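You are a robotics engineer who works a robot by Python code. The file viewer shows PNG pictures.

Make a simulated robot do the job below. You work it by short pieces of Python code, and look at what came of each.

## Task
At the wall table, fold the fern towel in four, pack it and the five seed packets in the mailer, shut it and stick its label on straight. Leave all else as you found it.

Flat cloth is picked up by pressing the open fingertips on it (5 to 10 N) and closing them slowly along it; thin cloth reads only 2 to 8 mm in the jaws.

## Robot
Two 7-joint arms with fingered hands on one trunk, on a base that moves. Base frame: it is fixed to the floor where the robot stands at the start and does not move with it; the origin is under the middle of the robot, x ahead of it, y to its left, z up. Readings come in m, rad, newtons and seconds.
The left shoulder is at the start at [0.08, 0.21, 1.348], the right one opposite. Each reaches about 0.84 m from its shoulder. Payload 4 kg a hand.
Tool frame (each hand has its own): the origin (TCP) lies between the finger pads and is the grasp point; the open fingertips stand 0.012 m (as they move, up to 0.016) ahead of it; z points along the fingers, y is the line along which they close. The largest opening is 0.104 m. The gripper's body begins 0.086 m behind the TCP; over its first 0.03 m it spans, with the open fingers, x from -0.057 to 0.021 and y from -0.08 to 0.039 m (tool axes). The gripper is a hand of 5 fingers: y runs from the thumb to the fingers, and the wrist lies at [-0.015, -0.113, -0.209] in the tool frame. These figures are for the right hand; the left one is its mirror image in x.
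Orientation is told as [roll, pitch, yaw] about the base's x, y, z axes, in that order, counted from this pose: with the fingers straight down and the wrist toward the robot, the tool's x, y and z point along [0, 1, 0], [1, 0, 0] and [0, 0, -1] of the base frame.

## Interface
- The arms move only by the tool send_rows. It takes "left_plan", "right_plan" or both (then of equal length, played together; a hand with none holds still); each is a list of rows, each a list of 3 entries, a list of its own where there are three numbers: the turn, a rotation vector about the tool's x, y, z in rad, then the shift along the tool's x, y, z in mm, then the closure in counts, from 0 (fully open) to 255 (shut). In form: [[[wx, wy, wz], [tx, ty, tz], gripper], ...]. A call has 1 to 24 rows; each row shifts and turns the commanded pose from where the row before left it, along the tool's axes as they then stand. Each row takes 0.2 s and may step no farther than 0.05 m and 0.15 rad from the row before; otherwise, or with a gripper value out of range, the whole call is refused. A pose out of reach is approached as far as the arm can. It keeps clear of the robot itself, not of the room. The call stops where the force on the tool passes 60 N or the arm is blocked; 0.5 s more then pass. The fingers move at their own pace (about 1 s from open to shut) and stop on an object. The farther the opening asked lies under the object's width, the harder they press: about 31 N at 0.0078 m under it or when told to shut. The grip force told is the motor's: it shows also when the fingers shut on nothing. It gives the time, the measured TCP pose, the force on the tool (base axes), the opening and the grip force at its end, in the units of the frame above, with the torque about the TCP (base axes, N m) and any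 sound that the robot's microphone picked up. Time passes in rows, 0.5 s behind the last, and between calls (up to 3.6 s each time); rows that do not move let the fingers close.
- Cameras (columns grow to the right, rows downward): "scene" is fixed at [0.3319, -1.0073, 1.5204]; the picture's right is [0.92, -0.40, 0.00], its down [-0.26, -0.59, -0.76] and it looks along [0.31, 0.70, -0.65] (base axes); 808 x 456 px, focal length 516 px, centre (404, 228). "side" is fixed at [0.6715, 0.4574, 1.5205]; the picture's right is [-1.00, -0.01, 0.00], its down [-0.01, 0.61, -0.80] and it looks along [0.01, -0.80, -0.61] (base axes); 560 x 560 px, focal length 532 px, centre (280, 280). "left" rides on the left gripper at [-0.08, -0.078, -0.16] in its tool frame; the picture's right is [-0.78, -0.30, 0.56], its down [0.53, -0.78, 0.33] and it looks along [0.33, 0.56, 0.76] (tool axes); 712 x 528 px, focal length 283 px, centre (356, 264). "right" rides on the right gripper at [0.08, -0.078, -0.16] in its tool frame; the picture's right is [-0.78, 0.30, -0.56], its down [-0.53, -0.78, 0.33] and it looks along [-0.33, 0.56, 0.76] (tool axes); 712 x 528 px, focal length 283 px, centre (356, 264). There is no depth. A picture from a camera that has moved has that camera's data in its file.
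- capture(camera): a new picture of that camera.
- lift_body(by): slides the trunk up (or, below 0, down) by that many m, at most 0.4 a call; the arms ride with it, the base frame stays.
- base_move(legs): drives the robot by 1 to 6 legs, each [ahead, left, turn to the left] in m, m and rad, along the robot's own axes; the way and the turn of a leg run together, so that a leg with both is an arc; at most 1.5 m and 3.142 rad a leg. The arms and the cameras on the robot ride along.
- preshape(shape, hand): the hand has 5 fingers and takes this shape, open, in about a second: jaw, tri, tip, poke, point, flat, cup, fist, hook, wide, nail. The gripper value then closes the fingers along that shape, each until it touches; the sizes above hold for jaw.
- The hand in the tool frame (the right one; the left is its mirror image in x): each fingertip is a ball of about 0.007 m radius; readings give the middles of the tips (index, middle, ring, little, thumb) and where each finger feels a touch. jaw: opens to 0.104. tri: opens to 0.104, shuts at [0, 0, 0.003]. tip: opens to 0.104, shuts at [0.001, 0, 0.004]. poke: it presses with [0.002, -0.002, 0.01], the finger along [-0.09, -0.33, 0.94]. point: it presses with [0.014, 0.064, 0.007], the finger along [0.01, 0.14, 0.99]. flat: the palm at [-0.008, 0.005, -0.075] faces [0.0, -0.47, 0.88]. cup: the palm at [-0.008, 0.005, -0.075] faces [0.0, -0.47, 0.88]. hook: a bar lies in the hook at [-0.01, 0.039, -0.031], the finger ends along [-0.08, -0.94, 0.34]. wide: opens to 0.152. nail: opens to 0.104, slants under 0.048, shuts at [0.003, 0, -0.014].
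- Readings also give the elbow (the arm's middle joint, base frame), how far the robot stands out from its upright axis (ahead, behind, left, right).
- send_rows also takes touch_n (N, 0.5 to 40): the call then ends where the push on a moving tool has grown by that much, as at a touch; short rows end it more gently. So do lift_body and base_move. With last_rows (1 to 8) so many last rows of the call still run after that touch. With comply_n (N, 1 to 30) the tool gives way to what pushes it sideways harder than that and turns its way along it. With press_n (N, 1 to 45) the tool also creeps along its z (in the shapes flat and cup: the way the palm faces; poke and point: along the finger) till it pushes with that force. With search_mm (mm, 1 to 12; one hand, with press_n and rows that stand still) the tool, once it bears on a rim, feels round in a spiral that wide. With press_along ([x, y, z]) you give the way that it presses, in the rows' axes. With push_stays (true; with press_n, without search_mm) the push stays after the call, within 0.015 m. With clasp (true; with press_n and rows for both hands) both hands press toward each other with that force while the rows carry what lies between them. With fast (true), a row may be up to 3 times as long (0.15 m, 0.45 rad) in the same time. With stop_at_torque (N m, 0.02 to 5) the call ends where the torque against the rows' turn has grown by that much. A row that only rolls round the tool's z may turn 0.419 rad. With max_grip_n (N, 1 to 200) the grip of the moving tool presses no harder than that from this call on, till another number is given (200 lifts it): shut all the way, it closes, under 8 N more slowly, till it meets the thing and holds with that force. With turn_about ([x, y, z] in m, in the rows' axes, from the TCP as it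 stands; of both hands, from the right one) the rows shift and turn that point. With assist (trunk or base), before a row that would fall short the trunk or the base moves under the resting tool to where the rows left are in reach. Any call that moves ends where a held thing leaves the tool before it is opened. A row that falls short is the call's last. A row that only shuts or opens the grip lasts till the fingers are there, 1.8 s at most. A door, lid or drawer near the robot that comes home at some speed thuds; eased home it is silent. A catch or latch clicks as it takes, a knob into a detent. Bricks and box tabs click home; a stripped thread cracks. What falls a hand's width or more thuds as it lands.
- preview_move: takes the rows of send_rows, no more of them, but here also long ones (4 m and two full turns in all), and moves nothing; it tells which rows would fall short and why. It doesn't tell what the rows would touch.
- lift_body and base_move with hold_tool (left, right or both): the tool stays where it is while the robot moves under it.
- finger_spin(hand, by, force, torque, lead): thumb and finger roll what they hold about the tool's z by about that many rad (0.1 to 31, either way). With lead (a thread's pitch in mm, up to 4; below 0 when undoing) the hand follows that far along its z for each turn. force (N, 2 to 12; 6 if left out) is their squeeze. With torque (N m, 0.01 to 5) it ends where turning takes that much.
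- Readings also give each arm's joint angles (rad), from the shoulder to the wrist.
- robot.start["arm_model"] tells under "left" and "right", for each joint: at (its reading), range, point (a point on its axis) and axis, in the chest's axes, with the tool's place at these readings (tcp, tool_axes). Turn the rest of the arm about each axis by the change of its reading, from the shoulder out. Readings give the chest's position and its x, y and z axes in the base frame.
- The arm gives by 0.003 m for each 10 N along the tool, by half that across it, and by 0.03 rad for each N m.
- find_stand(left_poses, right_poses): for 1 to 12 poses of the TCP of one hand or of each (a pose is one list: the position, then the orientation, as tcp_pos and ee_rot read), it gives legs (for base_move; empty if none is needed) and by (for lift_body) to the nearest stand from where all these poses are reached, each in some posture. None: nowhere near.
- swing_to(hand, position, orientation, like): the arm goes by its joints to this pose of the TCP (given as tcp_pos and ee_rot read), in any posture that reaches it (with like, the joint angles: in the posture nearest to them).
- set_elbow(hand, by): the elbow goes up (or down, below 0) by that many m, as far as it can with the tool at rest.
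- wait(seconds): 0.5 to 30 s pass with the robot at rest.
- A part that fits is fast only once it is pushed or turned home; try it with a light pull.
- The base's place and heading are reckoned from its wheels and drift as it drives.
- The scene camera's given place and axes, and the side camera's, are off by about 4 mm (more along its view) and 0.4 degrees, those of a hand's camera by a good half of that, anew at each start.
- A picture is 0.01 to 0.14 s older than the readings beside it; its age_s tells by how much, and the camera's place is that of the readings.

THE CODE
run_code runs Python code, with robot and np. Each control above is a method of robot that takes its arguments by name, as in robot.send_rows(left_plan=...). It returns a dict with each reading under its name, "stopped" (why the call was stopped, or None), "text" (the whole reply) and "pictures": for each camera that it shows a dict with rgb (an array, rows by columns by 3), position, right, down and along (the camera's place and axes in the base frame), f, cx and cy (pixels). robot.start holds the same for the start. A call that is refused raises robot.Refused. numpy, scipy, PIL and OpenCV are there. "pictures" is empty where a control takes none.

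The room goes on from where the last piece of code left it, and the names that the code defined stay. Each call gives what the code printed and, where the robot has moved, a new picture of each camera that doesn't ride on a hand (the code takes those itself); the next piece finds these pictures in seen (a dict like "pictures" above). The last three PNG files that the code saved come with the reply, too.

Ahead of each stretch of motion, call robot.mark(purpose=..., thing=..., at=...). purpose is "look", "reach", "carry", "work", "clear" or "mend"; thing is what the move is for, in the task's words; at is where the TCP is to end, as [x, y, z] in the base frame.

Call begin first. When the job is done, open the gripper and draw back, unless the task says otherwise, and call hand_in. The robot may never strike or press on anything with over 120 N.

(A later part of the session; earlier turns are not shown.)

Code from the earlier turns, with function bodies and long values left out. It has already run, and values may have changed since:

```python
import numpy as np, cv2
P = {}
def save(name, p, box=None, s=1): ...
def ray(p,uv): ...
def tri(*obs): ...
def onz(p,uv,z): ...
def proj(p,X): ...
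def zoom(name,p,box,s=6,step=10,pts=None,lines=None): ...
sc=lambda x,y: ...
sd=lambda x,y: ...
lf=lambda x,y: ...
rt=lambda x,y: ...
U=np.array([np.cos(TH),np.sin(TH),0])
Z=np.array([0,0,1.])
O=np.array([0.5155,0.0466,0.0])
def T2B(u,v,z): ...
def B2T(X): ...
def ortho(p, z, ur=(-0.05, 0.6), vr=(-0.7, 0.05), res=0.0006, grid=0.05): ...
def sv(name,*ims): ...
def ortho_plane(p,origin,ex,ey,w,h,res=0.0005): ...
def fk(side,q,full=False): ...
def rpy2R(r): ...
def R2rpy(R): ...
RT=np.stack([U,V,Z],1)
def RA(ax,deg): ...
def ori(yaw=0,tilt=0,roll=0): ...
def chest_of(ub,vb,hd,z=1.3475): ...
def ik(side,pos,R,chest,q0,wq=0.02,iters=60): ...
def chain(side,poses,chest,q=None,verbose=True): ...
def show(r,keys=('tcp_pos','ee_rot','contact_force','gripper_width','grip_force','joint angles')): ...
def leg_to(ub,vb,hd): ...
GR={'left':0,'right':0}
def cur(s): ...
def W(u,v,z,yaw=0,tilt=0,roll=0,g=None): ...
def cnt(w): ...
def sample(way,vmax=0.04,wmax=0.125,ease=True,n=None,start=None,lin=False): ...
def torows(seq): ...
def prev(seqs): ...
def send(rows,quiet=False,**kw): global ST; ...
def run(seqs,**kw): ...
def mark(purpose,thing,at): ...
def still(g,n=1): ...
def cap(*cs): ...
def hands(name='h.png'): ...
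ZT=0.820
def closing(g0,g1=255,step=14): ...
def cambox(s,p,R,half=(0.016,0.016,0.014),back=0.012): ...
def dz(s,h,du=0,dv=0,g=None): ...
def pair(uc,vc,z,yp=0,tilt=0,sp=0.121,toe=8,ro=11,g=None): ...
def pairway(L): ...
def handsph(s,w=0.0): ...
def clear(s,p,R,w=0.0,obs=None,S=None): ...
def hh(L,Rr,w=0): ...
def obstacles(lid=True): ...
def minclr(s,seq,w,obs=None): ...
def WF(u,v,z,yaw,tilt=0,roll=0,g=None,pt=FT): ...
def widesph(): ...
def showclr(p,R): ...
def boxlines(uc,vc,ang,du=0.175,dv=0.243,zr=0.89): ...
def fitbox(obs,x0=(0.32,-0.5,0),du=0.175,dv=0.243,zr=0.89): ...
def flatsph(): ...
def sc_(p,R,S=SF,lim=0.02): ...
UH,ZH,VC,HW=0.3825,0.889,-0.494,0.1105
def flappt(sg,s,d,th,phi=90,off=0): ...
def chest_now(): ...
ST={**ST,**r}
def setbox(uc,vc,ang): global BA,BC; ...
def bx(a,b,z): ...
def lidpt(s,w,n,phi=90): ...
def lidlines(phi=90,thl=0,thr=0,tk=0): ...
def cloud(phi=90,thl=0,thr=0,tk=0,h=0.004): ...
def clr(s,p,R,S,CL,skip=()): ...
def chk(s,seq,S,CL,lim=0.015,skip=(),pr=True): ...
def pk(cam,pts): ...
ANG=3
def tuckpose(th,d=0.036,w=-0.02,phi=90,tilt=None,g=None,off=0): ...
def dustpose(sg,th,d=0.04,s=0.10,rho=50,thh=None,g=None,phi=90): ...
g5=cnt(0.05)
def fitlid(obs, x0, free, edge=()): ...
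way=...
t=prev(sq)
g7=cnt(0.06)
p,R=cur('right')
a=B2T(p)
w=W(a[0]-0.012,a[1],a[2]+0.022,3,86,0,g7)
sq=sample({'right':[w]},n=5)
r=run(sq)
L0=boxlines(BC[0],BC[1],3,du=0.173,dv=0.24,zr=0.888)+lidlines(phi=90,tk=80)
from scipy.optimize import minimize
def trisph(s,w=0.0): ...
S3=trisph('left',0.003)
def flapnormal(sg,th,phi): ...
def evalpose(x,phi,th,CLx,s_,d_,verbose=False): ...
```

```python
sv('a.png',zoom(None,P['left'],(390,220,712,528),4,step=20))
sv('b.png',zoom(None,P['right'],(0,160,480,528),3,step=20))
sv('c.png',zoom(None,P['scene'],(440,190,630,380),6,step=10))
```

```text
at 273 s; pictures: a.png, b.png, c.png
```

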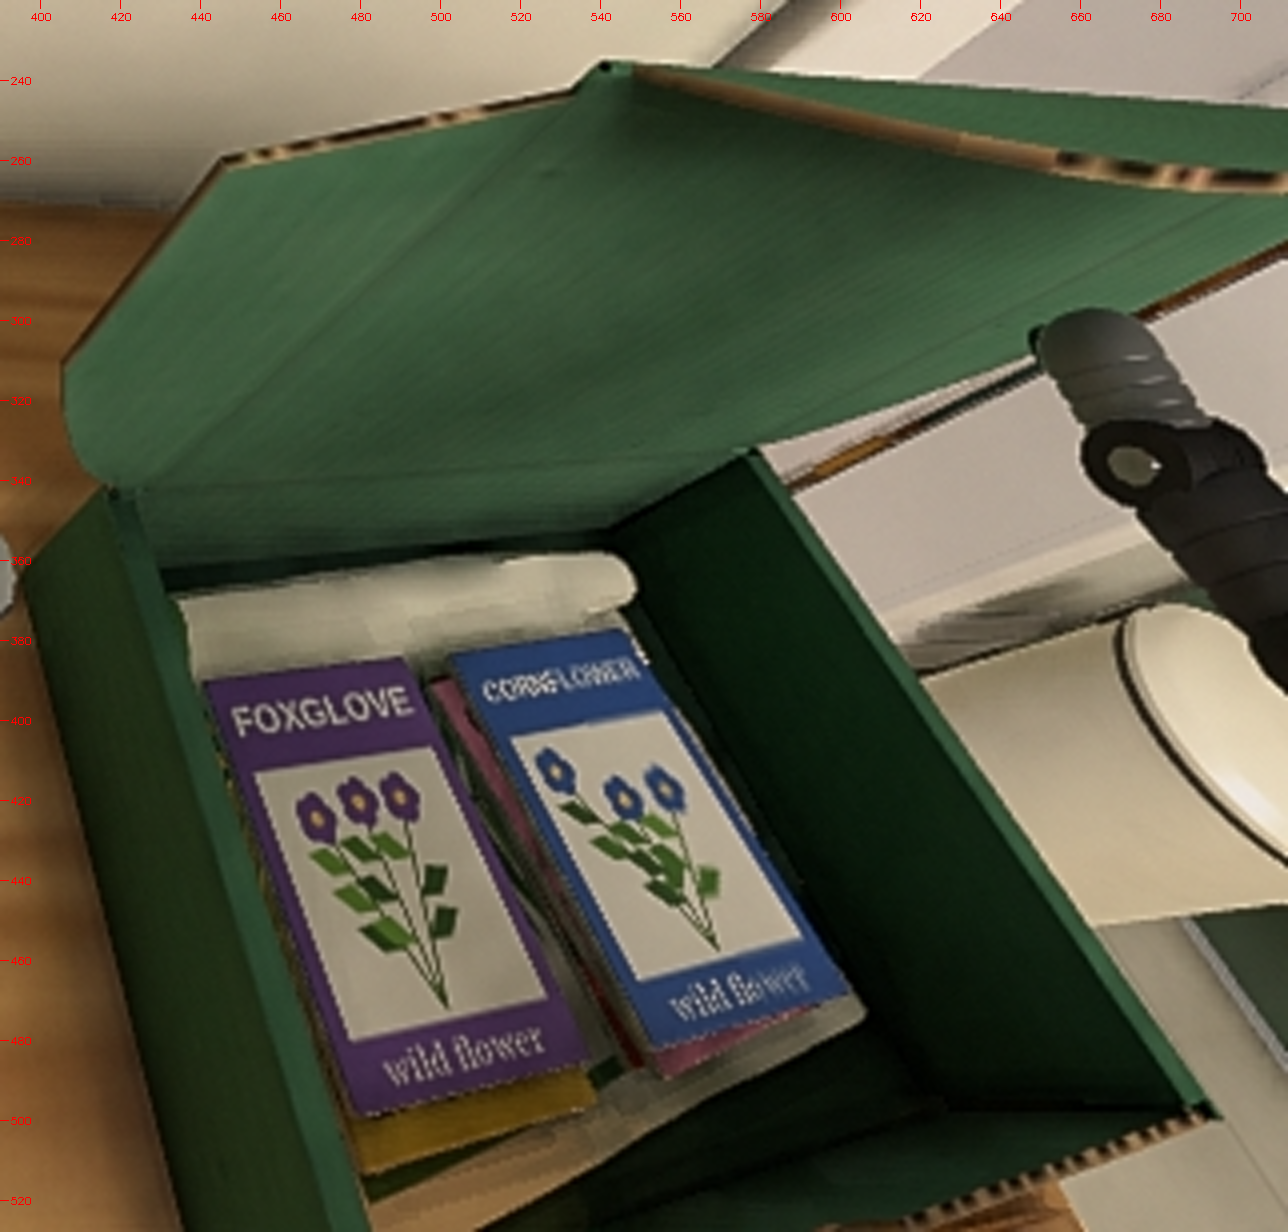

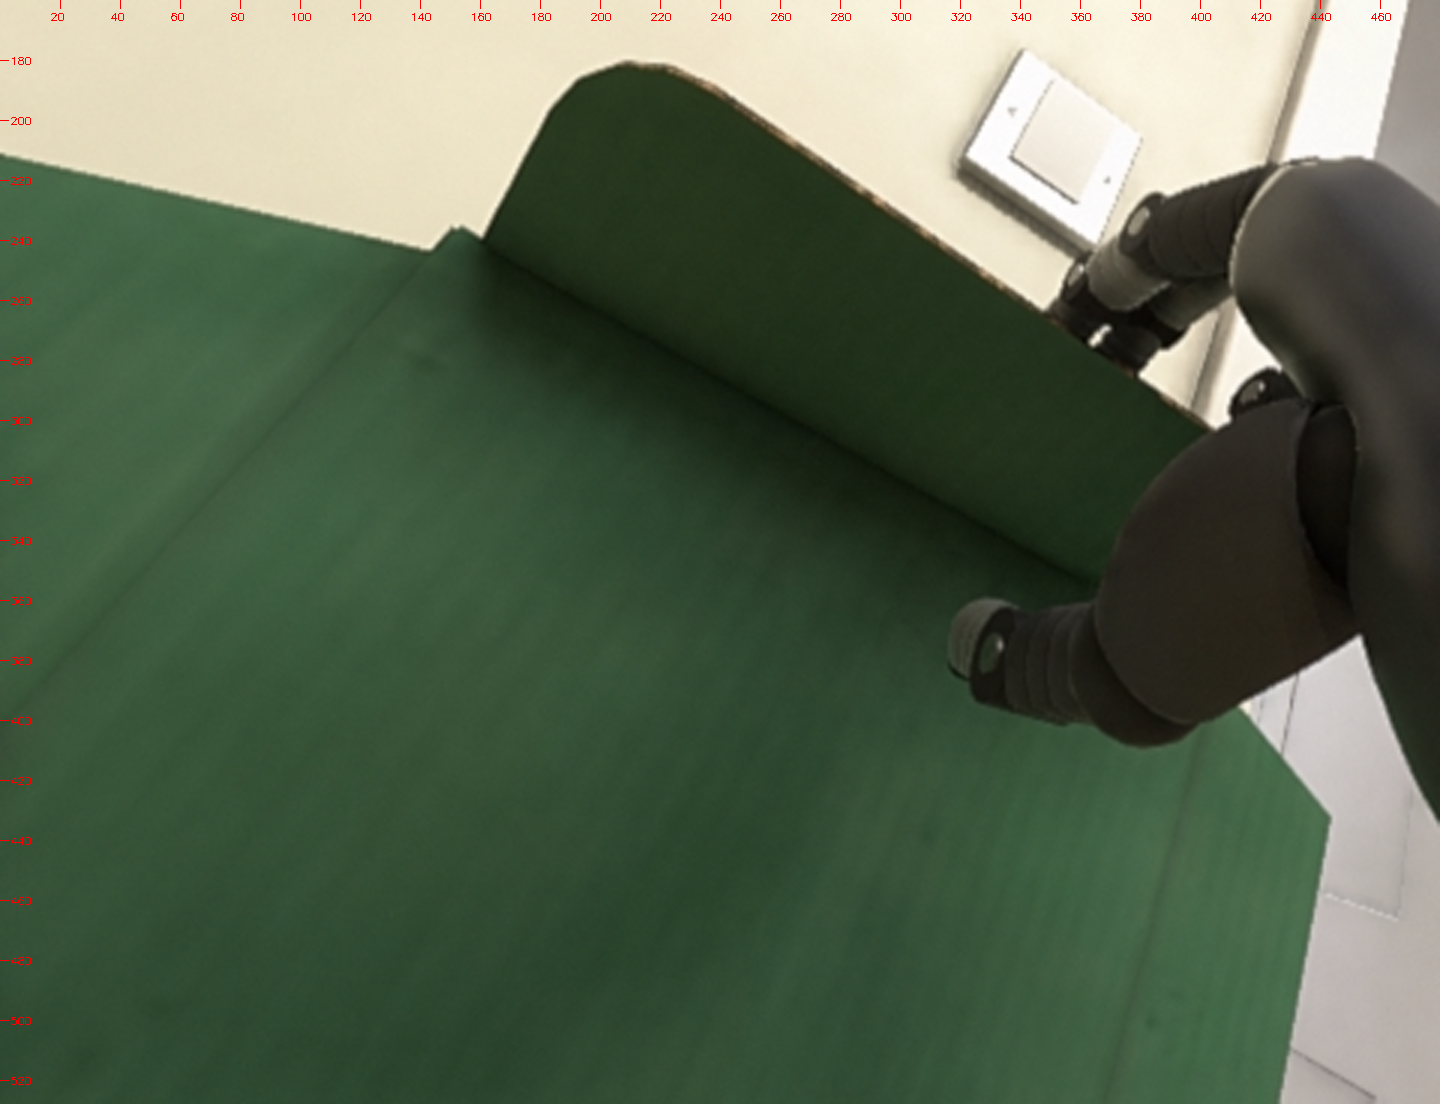

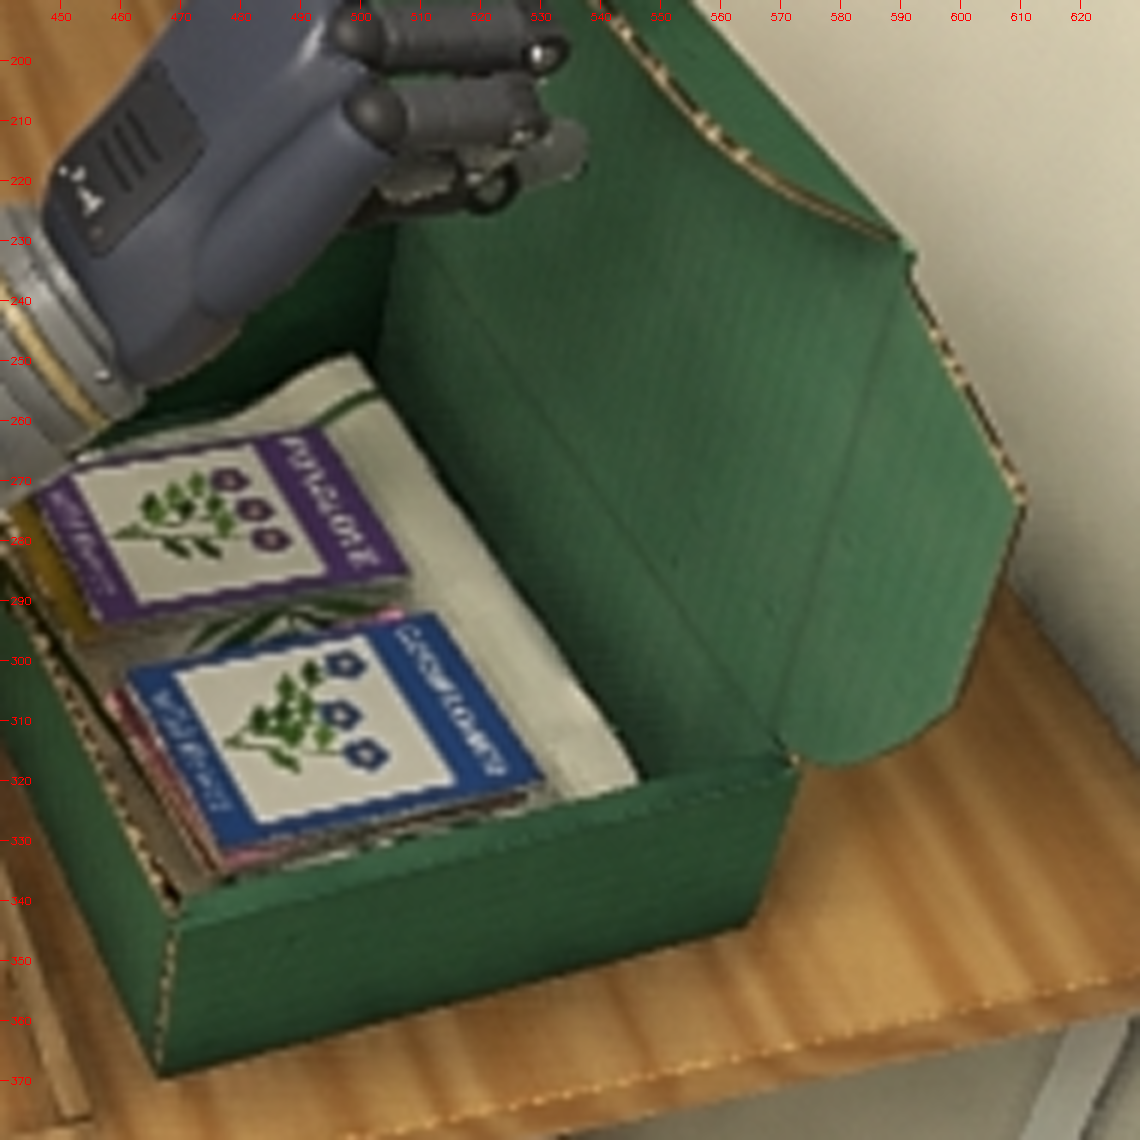

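```python
ob=[('right',('lid',0.169,HW),(153,236)),('right',('dr',0.144,0.055),(443,432)),
    ('left',('lid',0.169,HW),(541,237)),('left',('dl',0.144,0.055),(445.5,261)),('left',('dl',0.071,0.055),(406,311)),('left',('lid',0,HW),(425,342)),
    ('left',('box',0.0865,0.12,0.888),(396,363)),('left',('box',-0.0865,-0.12,0.888),(695,499)),('left',('box',0.0865,-0.12,0.888),(580,333)),
    ('scene',('lid',0.169,-HW),(592,232)),('scene',('dr',0.144,0.055),(610.5,274)),('scene',('box',-0.0865,-0.12,ZT),(466.5,369.5)),('scene',('box',0.0865,-0.12,ZT),(565,344)),('scene',('box',0.0865,-0.12,0.888),(573,318.5)),('scene',('box',-0.0865,-0.12,0.888),(469,343))]
ed=[('right',('tk',0.058,0.08),('tk',0.058,-0.02),(238,190)),('right',('tk',0.058,0.08),('tk',0.058,-0.02),(349,264)),('left',('tk',0,0.106),('tk',0.035,0.106),(640,258))]
XB=fitlid(ob,[0.293,-0.4985,3,89,0,0,50],[0,1,2,3,6],ed)
```

```text
[ 0.2948 -0.4997  3.7187 89.2858  0.      0.     52.442 ] [ -3.3  -0.7  -2.7  -3.6  -2.    2.1  -0.8   0.9  -3.6   5.2  -0.7   3.6  21.  -18.1   1.5   2.3  -0.9  -0.4  -0.4   1.5  -0.1  -0.6  -0.2   0.4
  -2.   -0.2  -1.5  -1.4   0.8   0.3   0.2  -1.6   0.4]
at 273 s; pictures: none, as the robot has not moved
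```

```python
ob[6]=('left',('box',0.0865,0.12,ZT),(396,363))
XB=fitlid(ob,[0.293,-0.4985,3,89,0,0,50],[0,1,2,3,6],ed)
ANG=XB[2]; PH=XB[3]; TK=XB[6]
def dp(sg,phi,th,yaw,tilt,roll,d=0.04,s=0.128,g=None,back=0):
    R=ori(ANG+sg*yaw,tilt,sg*roll); return (T2B(*flappt(sg,s,d,th,phi))-R@np.array([0,0,0.003+back]),R,g)
KEY=[(PH,22,34,0,-45),(88,55,52,0,-45),(85,85,59,0,-45),(76,105,60,0,-50),(56,106,60,4,-60),(43,105,60,11,-67),(33,102,62,20,-72)]
g4=cnt(0.04)
p,R=cur('right'); a=B2T(p)
wr=[W(a[0]-0.018,a[1]-0.005,a[2]+0.024,3,76,0,g7),W(0.275,-0.585,1.085,0,50,12,g5),W(0.30,-0.70,1.05,-6,15,36,g5),dp(-1,PH,6,8,0,-45,d=0.085,g=g4),dp(-1,PH,3,8,0,-45,g=g4)]
wl=[dp(1,PH,8,8,0,-49,d=0.10,s=0.105,g=g5),dp(1,PH,7,8,0,-48,d=0.097,s=0.112,g=g5),dp(1,PH,7,8,0,-47,d=0.09,s=0.12,g=g4),dp(1,PH,5,8,0,-45,d=0.075,g=g4),dp(1,PH,3,8,0,-45,g=g4)]
sq=sample({'right':wr},vmax=0.04,wmax=0.135)
CL=cloud(PH,0,0,TK)
for x in sq['right']: 
    c=clr('right',x[0],x[1],trisph('right',0.104*(1-x[2]/255)),CL); print(np.round(B2T(x[0]),3),{k:v for k,v in c.items() if v[0]<0.02})
t=prev(sq)
fold=sample({s:[dp(sg,*k,g=255) for k in KEY] for s,sg in (('left',1),('right',-1))},start={'left':wl[-1][:2],'right':wr[-1][:2]},vmax=0.02,wmax=0.09)
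print(len(fold['left']),[hh(a[:2],b[:2],0.003) for a,b in zip(fold['left'],fold['right'])])
t=prev({'left':[cur('left')+(128,)]*(len(sq['right'])-1)+fold['left'],'right':sq['right']+fold['right'][1:]})
CH=chest_now()
for s,sg in (('left',1),('right',-1)):
    q=np.array([0.04,0.04,0.49,1.67,0.91,-1.2,-0.065])*(np.array([1,1,1,1,1,1,1]) if sg==1 else np.array([1,1,-1,1,-1,1,-1]))
    for k in KEY:
        w=dp(sg,*k); q,e,m,pts=ik(s,w[0],w[1],CH,q); print(s,k,'e%.3f m%.2f'%(e,m),np.round(q,2),np.round(B2T(pts[3]),2),np.round(B2T(pts[5]),2))
```

```text
[ 0.2976 -0.5005  3.0034 88.1026  0.      0.     51.6399] [-0.   1.6  0.7 -2.3 -0.2  1.6  0.8 -1.2 -2.5  1.6 -0.3 -0.2 -0.5  0.9  0.3  0.6 -0.4 -1.3 -1.   2.8 -0.8  0.8  0.5  0.1 -0.8  0.6 -0.1 -0.6  1.5
  0.1 -0.4 -1.4  0.6]
[ 0.342 -0.514  1.063] {'tuck': (0.009, 1)}
[ 0.335 -0.515  1.074] {'tuck': (0.016, 5)}
[ 0.323 -0.52   1.087] {}
[ 0.308 -0.53   1.087] {}
[ 0.293 -0.546  1.086] {}
[ 0.28  -0.565  1.086] {}
[ 0.275 -0.584  1.085] {}
[ 0.276 -0.604  1.083] {}
[ 0.278 -0.628  1.079] {}
[ 0.281 -0.653  1.074] {}
[ 0.286 -0.675  1.067] {}
[ 0.292 -0.692  1.06 ] {}
[ 0.299 -0.7    1.051] {}
[ 0.321 -0.699  1.039] {}
[ 0.362 -0.697  1.022] {}
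[ 0.382 -0.691  1.016] {}
[ 0.384 -0.665  1.016] {'dr': (0.016, 0)}
[ 0.385 -0.649  1.016] {'dr': (0.015, 5)}
preview 17 rows: every row is in reach
22 [0.279, 0.28, 0.281, 0.279, 0.277, 0.274, 0.269, 0.249, 0.227, 0.202, 0.175, 0.124, 0.08, 0.067, 0.069, 0.072, 0.074, 0.076, 0.076, 0.074, 0.071, 0.07]
preview 38 rows: left hand would fall short: row 18, 19 (row 18: joint 7 at its end (1 is at the shoulder); short by 0.014 m and 0.087 rad; another posture of the arm reaches the last pose; with assist the robot looks for a place from which the rows are in reach)
right hand would fall short: row 12, 13, 14, 15, 17, 18, 19 (row 12: joint 5, 7 at its end (1 is at the shoulder); short by 0.004 m and 0.105 rad; another posture of the arm reaches the last pose; with assist the robot looks for a place from which the rows are in reach)
left (np.float64(88.10260375417032), 22, 34, 0, -45) e0.000 m0.59 [-0.15 -0.13  0.08  1.97 -0.05 -0.87  1.09] [-0.11 -0.24  1.05] [ 0.17 -0.29  1.15]
left (88, 55, 52, 0, -45) e0.000 m0.59 [-0.19 -0.14 -0.21  1.97 -0.66 -1.08  1.79] [-0.11 -0.24  1.05] [ 0.14 -0.37  1.15]
left (85, 85, 59, 0, -45) e0.000 m0.65 [-0.22 -0.09 -0.36  1.92 -0.84 -1.27  2.03] [-0.09 -0.24  1.05] [ 0.13 -0.41  1.15]
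left (76, 105, 60, 0, -50) e0.000 m0.68 [-0.18 -0.17 -0.48  1.89 -0.98 -1.21  2.23] [-0.12 -0.23  1.06] [ 0.1  -0.42  1.13]
left (56, 106, 60, 4, -60) e0.000 m0.33 [-0.12 -0.37 -0.54  1.76 -1.41 -1.    2.67] [-0.17 -0.22  1.08] [ 0.05 -0.42  1.06]
left (43, 105, 60, 11, -67) e0.010 m0.00 [-0.4  -0.35 -0.41  1.55 -1.66 -1.13  3.  ] [-0.15 -0.19  1.07] [ 0.02 -0.42  0.99]
left (33, 102, 62, 20, -72) e0.065 m0.00 [-0.82 -0.25 -0.2   1.3  -1.69 -1.41  3.  ] [-0.11 -0.18  1.06] [ 0.01 -0.43  0.93]
right (np.float64(88.10260375417032), 22, 34, 0, -45) e0.000 m0.78 [ 0.25  0.08 -0.17  1.78  0.39 -0.95  0.59] [-0.09 -0.68  1.05] [ 0.19 -0.72  1.15]
right (88, 55, 52, 0, -45) e0.000 m0.67 [ 0.12 -0.05 -0.29  1.9  -0.21 -0.89  1.25] [-0.12 -0.67  1.05] [ 0.16 -0.65  1.15]
right (85, 85, 59, 0, -45) e0.000 m0.65 [ 0.06 -0.09 -0.4   1.92 -0.5  -0.97  1.58] [-0.13 -0.68  1.05] [ 0.14 -0.61  1.15]
right (76, 105, 60, 0, -50) e0.000 m0.65 [ 0.09 -0.21 -0.45  1.92 -0.63 -0.82  1.74] [-0.17 -0.67  1.06] [ 0.11 -0.6   1.13]
right (56, 106, 60, 4, -60) e0.000 m0.63 [ 0.43 -0.53 -0.53  1.82 -1.05 -0.23  2.01] [-0.24 -0.6   1.1 ] [ 0.06 -0.6   1.06]
right (43, 105, 60, 11, -67) e0.000 m0.45 [ 0.87 -0.7  -0.52  1.62 -0.89  0.39  1.61] [-0.22 -0.51  1.13] [ 0.03 -0.61  0.99]
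right (33, 102, 62, 20, -72) e0.000 m0.53 [ 0.88 -0.62 -0.48  1.38 -0.6   0.71  1.28] [-0.2  -0.52  1.12] [ 0.02 -0.6   0.93]
at 273 s; pictures: scene, side
```

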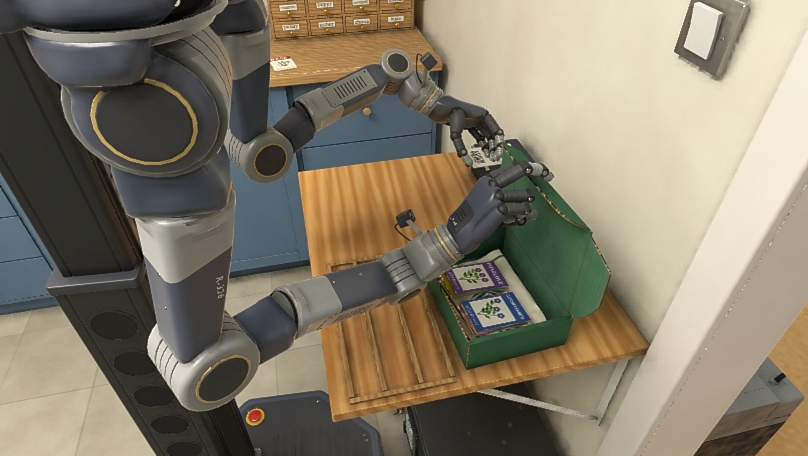

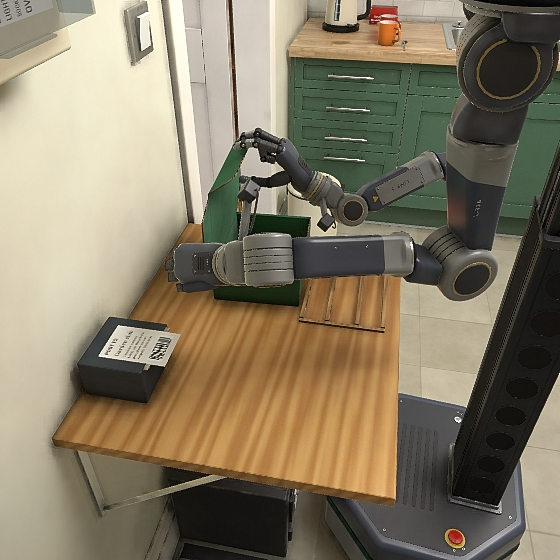

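```python
QL0=np.array([0.04,0.04,0.49,1.67,0.91,-1.2,-0.065]); QR0=np.array([0.3,0.1,-0.3,1.7,0.9,-1.2,0.0])
def runchain(s,sg,keys,CH,q,n=3):
    ws=[dp(sg,*k) for k in keys]; m_=9;e_=0; qs=[]
    for w in ws:
        q,e,m,pts=ik(s,w[0],w[1],CH,q,iters=25); m_=min(m_,m); e_=max(e_,e); qs.append(q)
    return e_,m_,qs[-1],np.round(B2T(pts[3]),2)
for phi in (50,44,38):
    CLx=cloud(phi,103,103,TK)
    for yaw in (45,52,60):
        for tilt in (-10,0,10,20):
            row=[]
            for roll in (-40,-50,-60,-70):
                m,mis=evalpose([yaw,tilt,roll],phi,103,CLx,0.128,0.04); row.append('%6.3f/%2.0f'%(m,mis))
            print(phi,yaw,tilt,' '.join(row))
```

```text
50 45 -10 -0.006/54 -0.001/54  0.006/54  0.006/54
50 45 0 -0.012/55 -0.001/55  0.007/55  0.005/55
50 45 10 -0.006/58  0.004/58  0.005/58  0.005/58
50 45 20  0.004/61  0.005/61  0.005/61  0.006/61
50 52 -10 -0.012/47 -0.006/47  0.004/47  0.007/47
50 52 0 -0.014/49 -0.004/49  0.007/49  0.006/49
50 52 10 -0.006/51  0.004/51  0.006/51  0.005/51
50 52 20 -0.000/55  0.007/55  0.006/55  0.006/55
50 60 -10 -0.014/40 -0.011/40  0.001/40  0.008/40
50 60 0 -0.014/41 -0.004/41  0.007/41  0.007/41
50 60 10 -0.007/44  0.003/44  0.008/44  0.007/44
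50 60 20 -0.017/49  0.001/49  0.008/49  0.008/49
44 45 -10 -0.005/53 -0.002/53  0.004/53  0.006/53
44 45 0 -0.012/55 -0.006/55  0.004/55  0.007/55
44 45 10 -0.013/57 -0.003/57  0.006/57  0.005/57
44 45 20 -0.004/61  0.004/61  0.005/61  0.005/61
44 52 -10 -0.009/46 -0.008/46 -0.002/46  0.006/46
44 52 0 -0.014/48 -0.011/48  0.000/48  0.007/48
44 52 10 -0.014/51 -0.004/51  0.007/51  0.006/51
44 52 20 -0.005/55  0.004/55  0.006/55  0.006/55
44 60 -10 -0.010/39 -0.016/39 -0.006/39  0.005/39
44 60 0 -0.014/40 -0.012/40 -0.001/40  0.008/40
44 60 10 -0.014/43 -0.004/43  0.006/43  0.007/43
44 60 20 -0.017/48  0.002/48  0.007/48  0.007/48
38 45 -10 -0.006/52 -0.002/52  0.002/52  0.006/52
38 45 0 -0.009/54 -0.007/54 -0.000/54  0.006/54
38 45 10 -0.015/57 -0.010/57  0.002/57  0.006/57
38 45 20 -0.012/60 -0.003/60  0.006/60  0.005/60
38 52 -10 -0.006/45 -0.007/45 -0.005/45  0.002/45
38 52 0 -0.010/47 -0.014/47 -0.006/47  0.005/47
38 52 10 -0.015/50 -0.012/50 -0.001/50  0.007/50
38 52 20 -0.012/54 -0.004/54  0.006/54  0.005/54
38 60 -10 -0.006/37 -0.012/37 -0.013/37 -0.003/37
38 60 0 -0.010/39 -0.015/39 -0.008/39  0.003/39
38 60 10 -0.014/43 -0.012/43 -0.002/43  0.008/43
38 60 20 -0.017/48 -0.004/48  0.006/48  0.007/48
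at 273 s; pictures: none, as the robot has not moved
```

```python
KEY=[(PH,3,8,0,-45),(PH,12,22,0,-45),(PH,22,34,0,-45),(88,40,45,0,-45),(88,55,51,0,-45),(85,85,56,0,-46),(76,105,57,0,-50),(66,105,57,0,-55),(56,106,57,1,-60),(48,105,57,2,-64),(42,104,57,4,-68)]
cz=ST['chest position'][2]
for ub,vb,hd in ((-0.151,-0.457,-5),(-0.22,-0.5,3),(-0.28,-0.5,3)):
    for z in (1.42,1.348,1.27,1.2):
        CHx=chest_of(ub,vb,hd,z); out=[]
        for s,sg,q0 in (('left',1,QL0),('right',-1,QR0)):
            e,m,q,el=runchain(s,sg,KEY,CHx,q0); out.append('%s e%.3f m%.2f %s el%s'%(s[0],e,m,np.round(q,2),el))
        print(ub,z,*out)
```

```text
-0.151 1.42 l e0.110 m0.00 [-0.57 -0.29 -0.25  1.31 -1.65 -1.05  3.  ] el[-0.14 -0.18  1.14] r e0.000 m0.64 [ 0.75 -0.51 -0.46  1.36 -0.72  0.42  1.64] el[-0.21 -0.56  1.17]
-0.151 1.348 l e0.024 m0.00 [-0.4  -0.4  -0.35  1.61 -1.61 -0.98  3.  ] el[-0.17 -0.18  1.08] r e0.000 m0.59 [ 0.49 -0.57 -0.4   1.67 -0.65  0.17  1.67] el[-0.24 -0.58  1.1 ]
-0.151 1.27 l e0.000 m0.21 [-0.51 -0.42 -0.31  1.89 -1.44 -1.06  2.79] el[-0.17 -0.17  1.  ] r e0.000 m0.44 [ 0.28 -0.59 -0.36  1.96 -0.56 -0.1   1.65] el[-0.26 -0.61  1.03]
-0.151 1.2 l e0.000 m0.33 [-0.68 -0.37 -0.24  2.11 -1.3  -1.22  2.55] el[-0.14 -0.16  0.93] r e0.000 m0.29 [ 0.22 -0.57 -0.39  2.18 -0.43 -0.35  1.51] el[-0.26 -0.63  0.96]
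-0.22 1.42 l e0.099 m0.00 [-0.86 -0.15  0.18  1.22 -1.68 -0.77  3.  ] el[-0.2  -0.24  1.13] r e0.128 m0.00 [-0.9  -0.25  0.34  1.28 -1.75 -0.65  3.  ] el[-0.19 -0.78  1.13]
-0.22 1.348 l e0.000 m0.05 [-0.64 -0.21  0.    1.52 -1.47 -0.73  2.95] el[-0.22 -0.24  1.06] r e0.003 m0.00 [ 0.04 -0.33 -0.27  1.58 -1.72 -0.36  3.  ] el[-0.25 -0.71  1.07]
-0.22 1.27 l e0.000 m0.41 [-0.63 -0.23 -0.    1.79 -1.21 -0.79  2.59] el[-0.23 -0.24  0.98] r e0.000 m0.57 [ 0.32 -0.4  -0.47  1.86 -1.07 -0.31  2.21] el[-0.26 -0.68  1.  ]
-0.22 1.2 l e0.000 m0.49 [-0.69 -0.18  0.04  2.   -1.01 -0.91  2.3 ] el[-0.21 -0.24  0.91] r e0.000 m0.43 [ 0.2  -0.34 -0.44  2.07 -0.76 -0.55  1.91] el[-0.25 -0.7   0.92]
-0.28 1.42 l e0.101 m0.00 [-0.88  0.02  0.38  1.07 -1.81 -0.61  3.  ] el[-0.23 -0.28  1.12] r e0.146 m0.00 [-0.53 -0.06  0.24  1.15 -1.99 -0.44  3.  ] el[-0.23 -0.72  1.12]
-0.28 1.348 l e0.000 m0.12 [-0.82 -0.05  0.29  1.38 -1.43 -0.63  2.88] el[-0.24 -0.27  1.05] r e0.000 m0.15 [ 0.   -0.13 -0.24  1.45 -1.51 -0.35  2.85] el[-0.25 -0.71  1.05]
-0.28 1.27 l e0.000 m0.52 [-0.75 -0.05  0.22  1.65 -1.11 -0.7   2.48] el[-0.24 -0.27  0.97] r e0.000 m0.76 [ 0.09 -0.15 -0.32  1.72 -0.93 -0.44  2.21] el[-0.25 -0.71  0.98]
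-0.28 1.2 l e0.000 m0.60 [-0.73  0.    0.21  1.84 -0.9  -0.82  2.17] el[-0.23 -0.28  0.9 ] r e0.000 m0.59 [ 0.12 -0.09 -0.37  1.92 -0.65 -0.63  1.9 ] el[-0.24 -0.71  0.9 ]
at 273 s; pictures: none, as the robot has not moved
```

```python
def pvlist(Ls,Rs):
    kw={}
    if Ls: kw['left_plan']=torows([cur('left')+(128,)]+[(w[0],w[1],128) for w in Ls])
    if Rs: kw['right_plan']=torows([cur('right')+(128,)]+[(w[0],w[1],128) for w in Rs])
    r_=robot.preview_move(**kw); t='\n'.join(l for l in r_['text'].split('\n') if 'fingertips at' not in l); return t,r_
def up(w,dz,du=0): return (w[0]+dz*Z+du*U,w[1],w[2])
p,R=cur('right'); a=B2T(p)
variants={'tilt first':[W(a[0]-0.018,a[1]-0.005,a[2]+0.024,3,72,0,g7),W(0.275,-0.56,1.10,3,45,-3,g5),W(0.27,-0.64,1.09,0,18,5,g5),W(0.30,-0.705,1.05,-5,4,30,g5)],
          'tilt mid':[W(a[0]-0.018,a[1]-0.005,a[2]+0.024,3,72,0,g7),W(0.275,-0.57,1.10,3,42,2,g5),W(0.275,-0.65,1.085,0,16,15,g5),W(0.30,-0.705,1.05,-5,4,35,g5)]}
for nm,pre in variants.items():
  for dz in (0.09,0.12,0.15):
    Rs=pre+[dp(-1,PH,6,8,0,-45,d=0.085),dp(-1,*KEY[0])]+[up(dp(-1,*k),dz) for k in KEY]
    Ls=[cur('left')+(0,)]*4+[dp(1,PH,6,8,0,-45,d=0.085),dp(1,*KEY[0])]+[up(dp(1,*k),dz) for k in KEY]
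    t,r_=pvlist(Ls,Rs); print(nm,dz,len(Rs),t)
print(r_.keys())
```

```text
tilt first 0.09 17 every row is in reach
tilt first 0.12 17 every row is in reach
tilt first 0.15 17 every row is in reach
tilt mid 0.09 17 every row is in reach
tilt mid 0.12 17 every row is in reach
tilt mid 0.15 17 every row is in reach
dict_keys(['stopped', 'text', 'every row is in reach', 'left fingertips at the last pose, as now bent (base frame)', 'right fingertips at the last pose, as now bent (base frame)', 'pictures'])
at 273 s; pictures: scene, side
```

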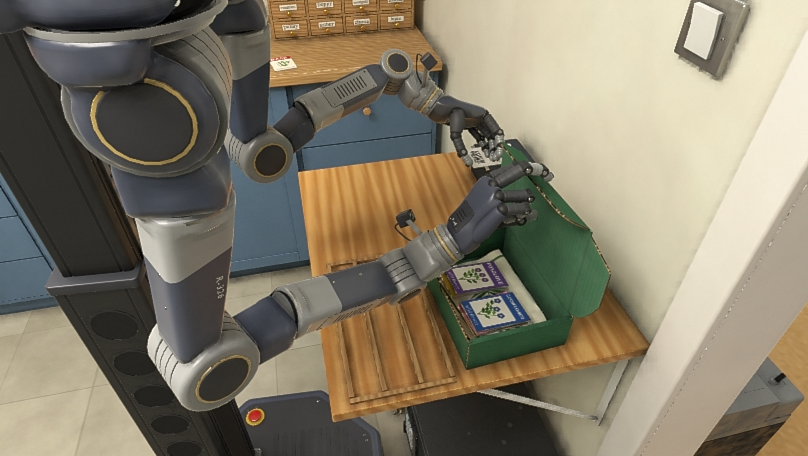

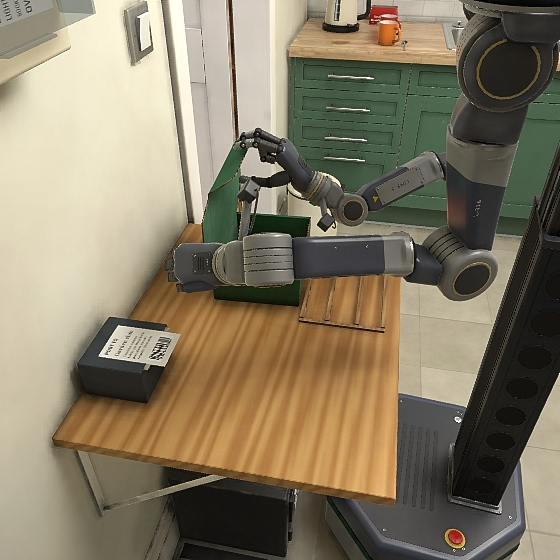

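```python
wr=[W(a[0]-0.018,a[1]-0.005,a[2]+0.024,3,72,0,g7),W(0.28,-0.57,1.11,3,42,2,g5),W(0.29,-0.655,1.13,0,16,15,g5),up(dp(-1,PH,6,8,0,-45,d=0.088,g=g4),0.12)]
sq=sample({'right':wr},vmax=0.04,wmax=0.135)
m=min(min(v[0] for v in clr('right',x[0],x[1],trisph('right',0.104*(1-x[2]/255)),CL).values()) for x in sq['right'])
m2=min(min(v[0] for v in clr('right',wr[-1][0]-dz*Z,wr[-1][1],trisph('right',0.04),CL).values()) for dz in np.linspace(0,0.12,7))
t=prev(sq); print(m,m2,min(hh(cur('left'),b[:2],0.06) for b in sq['right']))
assert m>0.007 and m2>0.01 and t.startswith('every row')
mark('reach','mailer dust flaps',wr[-1][0]-0.12*Z)
r=run(sq)
r=robot.preshape(shape='tri',hand='left'); ST={**ST,**r}; GR['left']=0
r=robot.lift_body(by=-0.12,hold_tool='left'); ST={**ST,**r}; show(r); print(r['chest position'],r['left_elbow'],r['right_elbow'])
cap('side','left','right','scene')
L0=boxlines(BC[0],BC[1],ANG,du=0.173,dv=0.24,zr=0.888)+lidlines(phi=PH,tk=TK)
sv('h.png',zoom(None,P['left'],(0,0,712,528),1,lines=L0,step=0),zoom(None,P['right'],(0,0,712,528),1,lines=L0,step=0))
```

```text
preview 17 rows: every row is in reach
0.009 0.028 0.185
t 278.6 stopped None
left T [ 0.3515 -0.2847  0.9836] rot [-0.88, 0.004, 0.015] F [-0.3, -0.1, -0.3] w 0.0509 g 0.1 q [0.042, 0.035, 0.494, 1.67, 0.913, -1.206, -0.065]
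right T [ 0.381  -0.6999  1.1371] rot [0.788, 0.0, -0.271] F [0.1, -0.5, 1.1] w 0.0396 g 0.2 q [0.068, 0.614, 0.431, 1.607, 0.661, -1.728, 0.065]
t 281.8 stopped None
left T [ 0.3527 -0.2846  0.9864] rot [-0.878, 0.002, 0.016] F [0.1, 1.3, 0.2] w 0.0987 g 0.0 q [0.035, 0.232, 0.55, 1.934, 0.768, -1.548, 0.216]
right T [ 0.382  -0.6989  1.0179] rot [0.788, 0.0, -0.272] F [-0.2, 0.1, -0.7] w 0.0396 g 0.1 q [0.065, 0.616, 0.436, 1.607, 0.658, -1.73, 0.063]
[0.2876, -0.3807, 1.2284] [0.4654, -0.2209, 0.933] [0.4591, -0.6458, 0.973]
at 282 s; pictures: scene, side, h.png
```

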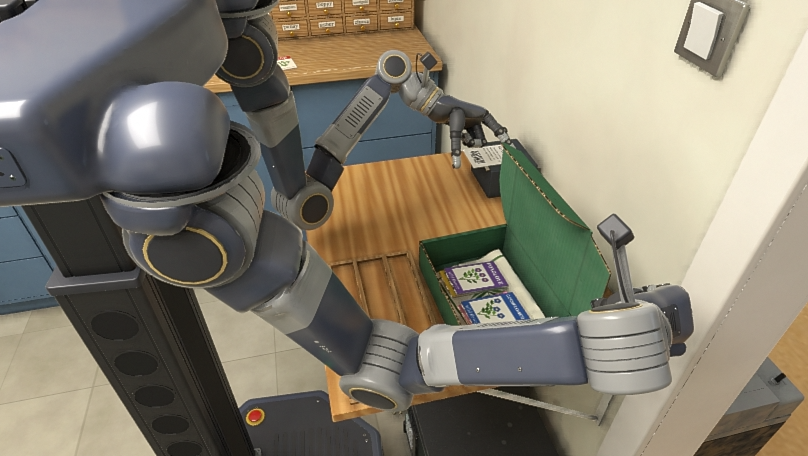

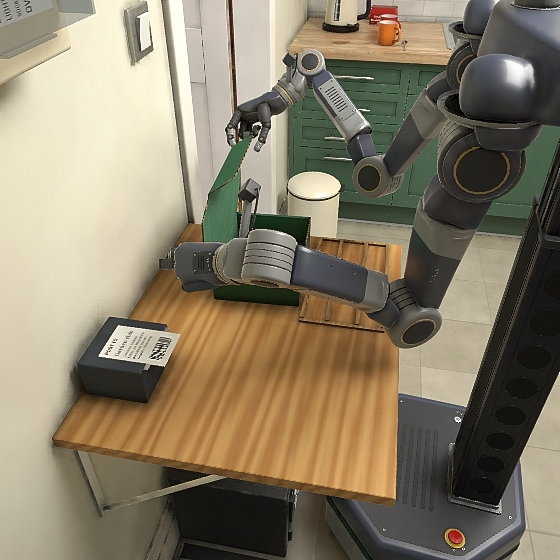

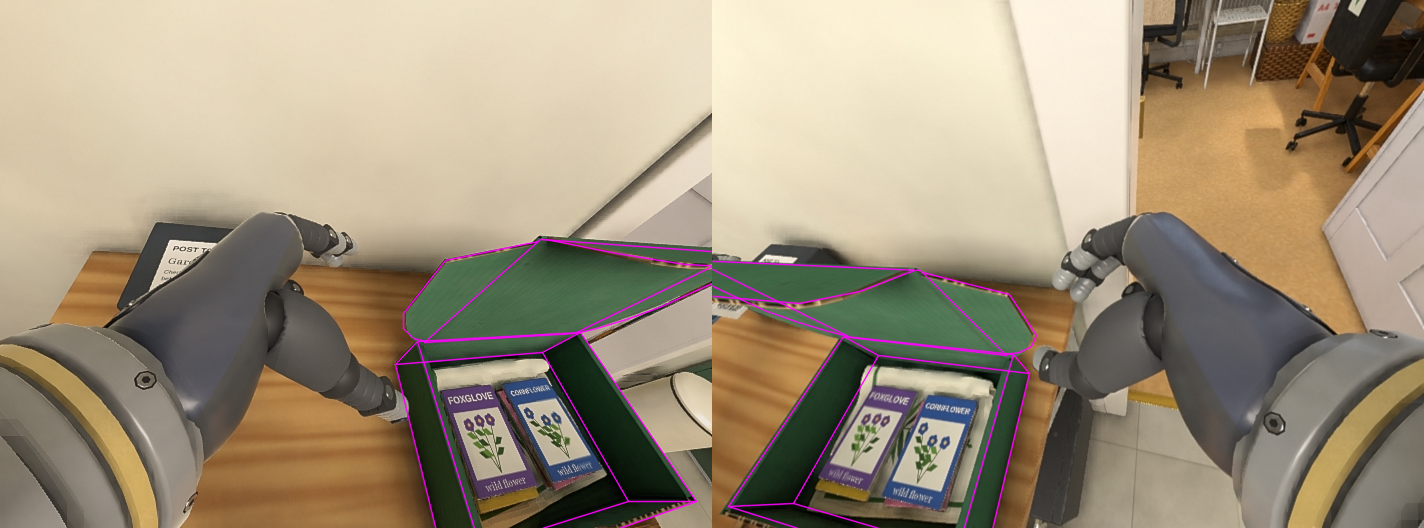

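```python
g3=cnt(0.03)
way={'left':[dp(1,PH,5,8,0,-46,d=0.075,s=0.12,g=g4),dp(1,*KEY[0],g=g3)],'right':[dp(-1,PH,5,8,0,-45,d=0.066,g=g4),dp(-1,*KEY[0],g=g3)]}
sq=sample(way,vmax=0.02)
ms={s:min(min(v[0] for v in clr(s,x[0],x[1],trisph(s,0.104*(1-x[2]/255)),CL).values()) for x in sq[s]) for s in sq}
t,_=pvlist([dp(1,*k) for k in KEY],[dp(-1,*k) for k in KEY]); print(ms,t)
assert min(ms.values())>0.005 and t.startswith('every row')
mark('reach','mailer dust flaps',way['left'][-1][0])
r=run(sq,quiet=True)
r=send({'left':still(255,4),'right':still(255,4)},max_grip_n=20)
print(r.get('left_touch'),r.get('right_touch'))
cap('side','left','right','scene')
L0=boxlines(BC[0],BC[1],ANG,du=0.173,dv=0.24,zr=0.888)+lidlines(phi=PH,tk=TK,thl=3,thr=3)
sv('h.png',zoom(None,P['left'],(0,0,712,528),1,lines=L0,step=0),zoom(None,P['right'],(0,0,712,528),1,lines=L0,step=0))
```

```text
{'left': 0.01, 'right': 0.01} every row is in reach
t 285.8 stopped None
left T [ 0.3678 -0.3426  1.0143] rot [-0.782, -0.003, 0.011] F [0.5, -1.5, -0.4] w 0.0 g 20.6 q [-0.096, 0.328, 0.414, 2.002, 0.52, -1.552, 0.405]
right T [ 0.3848 -0.648   1.0161] rot [0.787, -0.001, -0.269] F [0.9, 2.5, 1.2] w 0.0001 g 19.1 q [-0.051, 0.557, 0.4, 1.677, 0.628, -1.644, 0.161]
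[[-0.0093, -0.0003, 0.0032], [0.0077, 0.0013, 0.0028], None, None, [-0.0006, -0.0026, 0.0026]] [[0.0069, 0.0004, 0.0045], [-0.0129, 0.0021, 0.0025], None, None, [-0.0009, -0.002, 0.0033]]
at 286 s; pictures: scene, side, h.png
```

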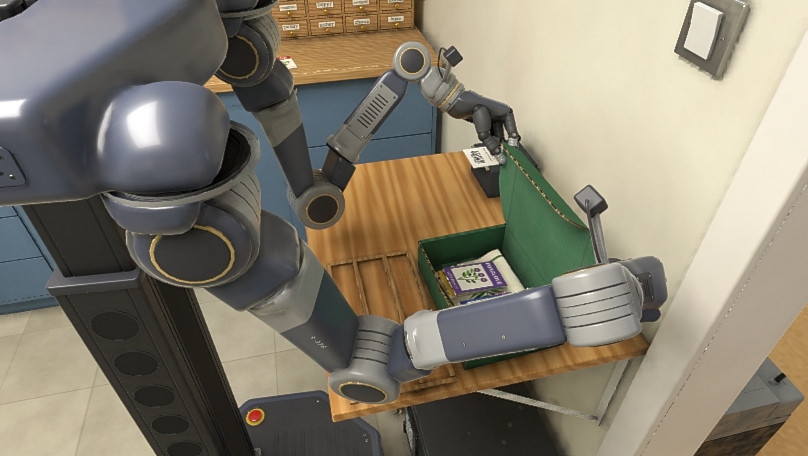

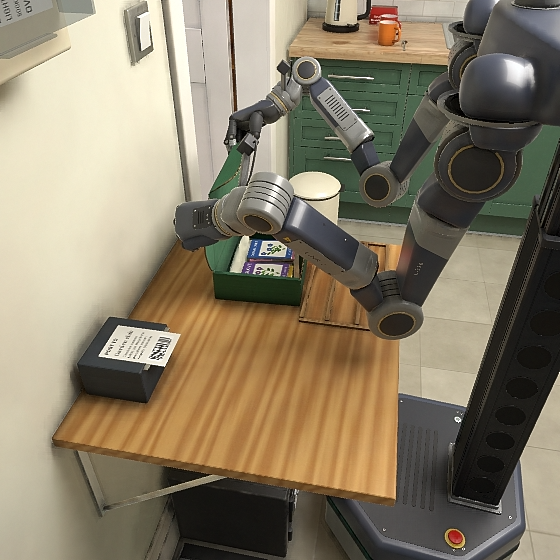

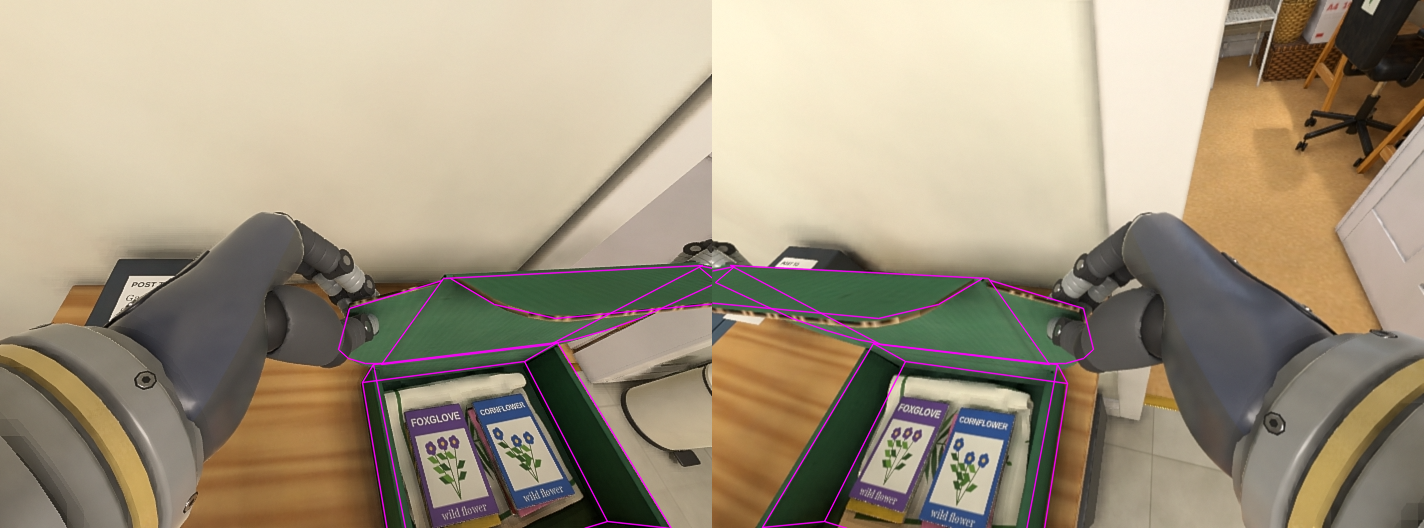

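```python
def foldrun(keys,**kw):
    sq=sample({s:[dp(sg,*k,g=255) for k in keys] for s,sg in (('left',1),('right',-1))},vmax=kw.pop('vmax',0.012),wmax=kw.pop('wmax',0.085))
    t=prev(sq); h_=min(hh(a[:2],b[:2],0.003) for a,b in zip(sq['left'],sq['right'])); print('hh',h_)
    assert t.startswith('every row') and h_>0.03
    r=run(sq,**kw); print(r.get('left_touch'),r.get('right_touch'),r['left_torque'],r['right_torque'],np.round(B2T(r['left_elbow']),2),np.round(B2T(r['right_elbow']),2)); return r
def look(phi,th,tk=None):
    cap('side','left','right','scene')
    L0=boxlines(BC[0],BC[1],ANG,du=0.173,dv=0.24,zr=0.888)+lidlines(phi=phi,tk=TK if tk is None else tk,thl=th,thr=th)
    sv('h.png',zoom(None,P['left'],(0,0,712,528),1,lines=L0,step=0),zoom(None,P['right'],(0,0,712,528),1,lines=L0,step=0))
    sv('b.png',zoom(None,P['scene'],(380,90,630,390),3,lines=L0,step=20),zoom(None,P['side'],(160,90,340,315),4,lines=L0,step=20))
mark('work','mailer dust flaps',dp(1,*KEY[-1])[0])
r=foldrun(KEY[1:5]); look(88,55)
```

```text
preview 12 rows: every row is in reach
hh 0.174
t 288.8 stopped None
left T [ 0.3394 -0.3616  1.0155] rot [-0.785, -0.005, 0.769] F [0.8, 5.8, -2.2] w 0.0 g 20.3 q [-0.538, 0.129, 0.14, 2.213, -0.565, -1.492, 1.489]
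right T [ 0.3504 -0.637   1.0152] rot [0.788, -0.004, -1.029] F [-0.9, -4.8, 2.5] w 0.0001 g 19.7 q [-0.433, 0.206, 0.29, 2.131, -0.166, -1.354, 1.101]
[[-0.0077, 0.0033, 0.0035], [0.0022, 0.0006, 0.0068], None, None, [-0.0022, -0.0024, 0.0027]] [[0.0099, -0.002, 0.0027], [-0.0087, 0.0044, 0.0035], None, None, [-0.0011, 0.0001, 0.0028]] [0.07, -0.07, 0.1] [0.06, 0.03, 0.06] [-0.04 -0.27  0.93] [-0.05 -0.65  0.93]
at 289 s; pictures: scene, side, h.png, b.png
```

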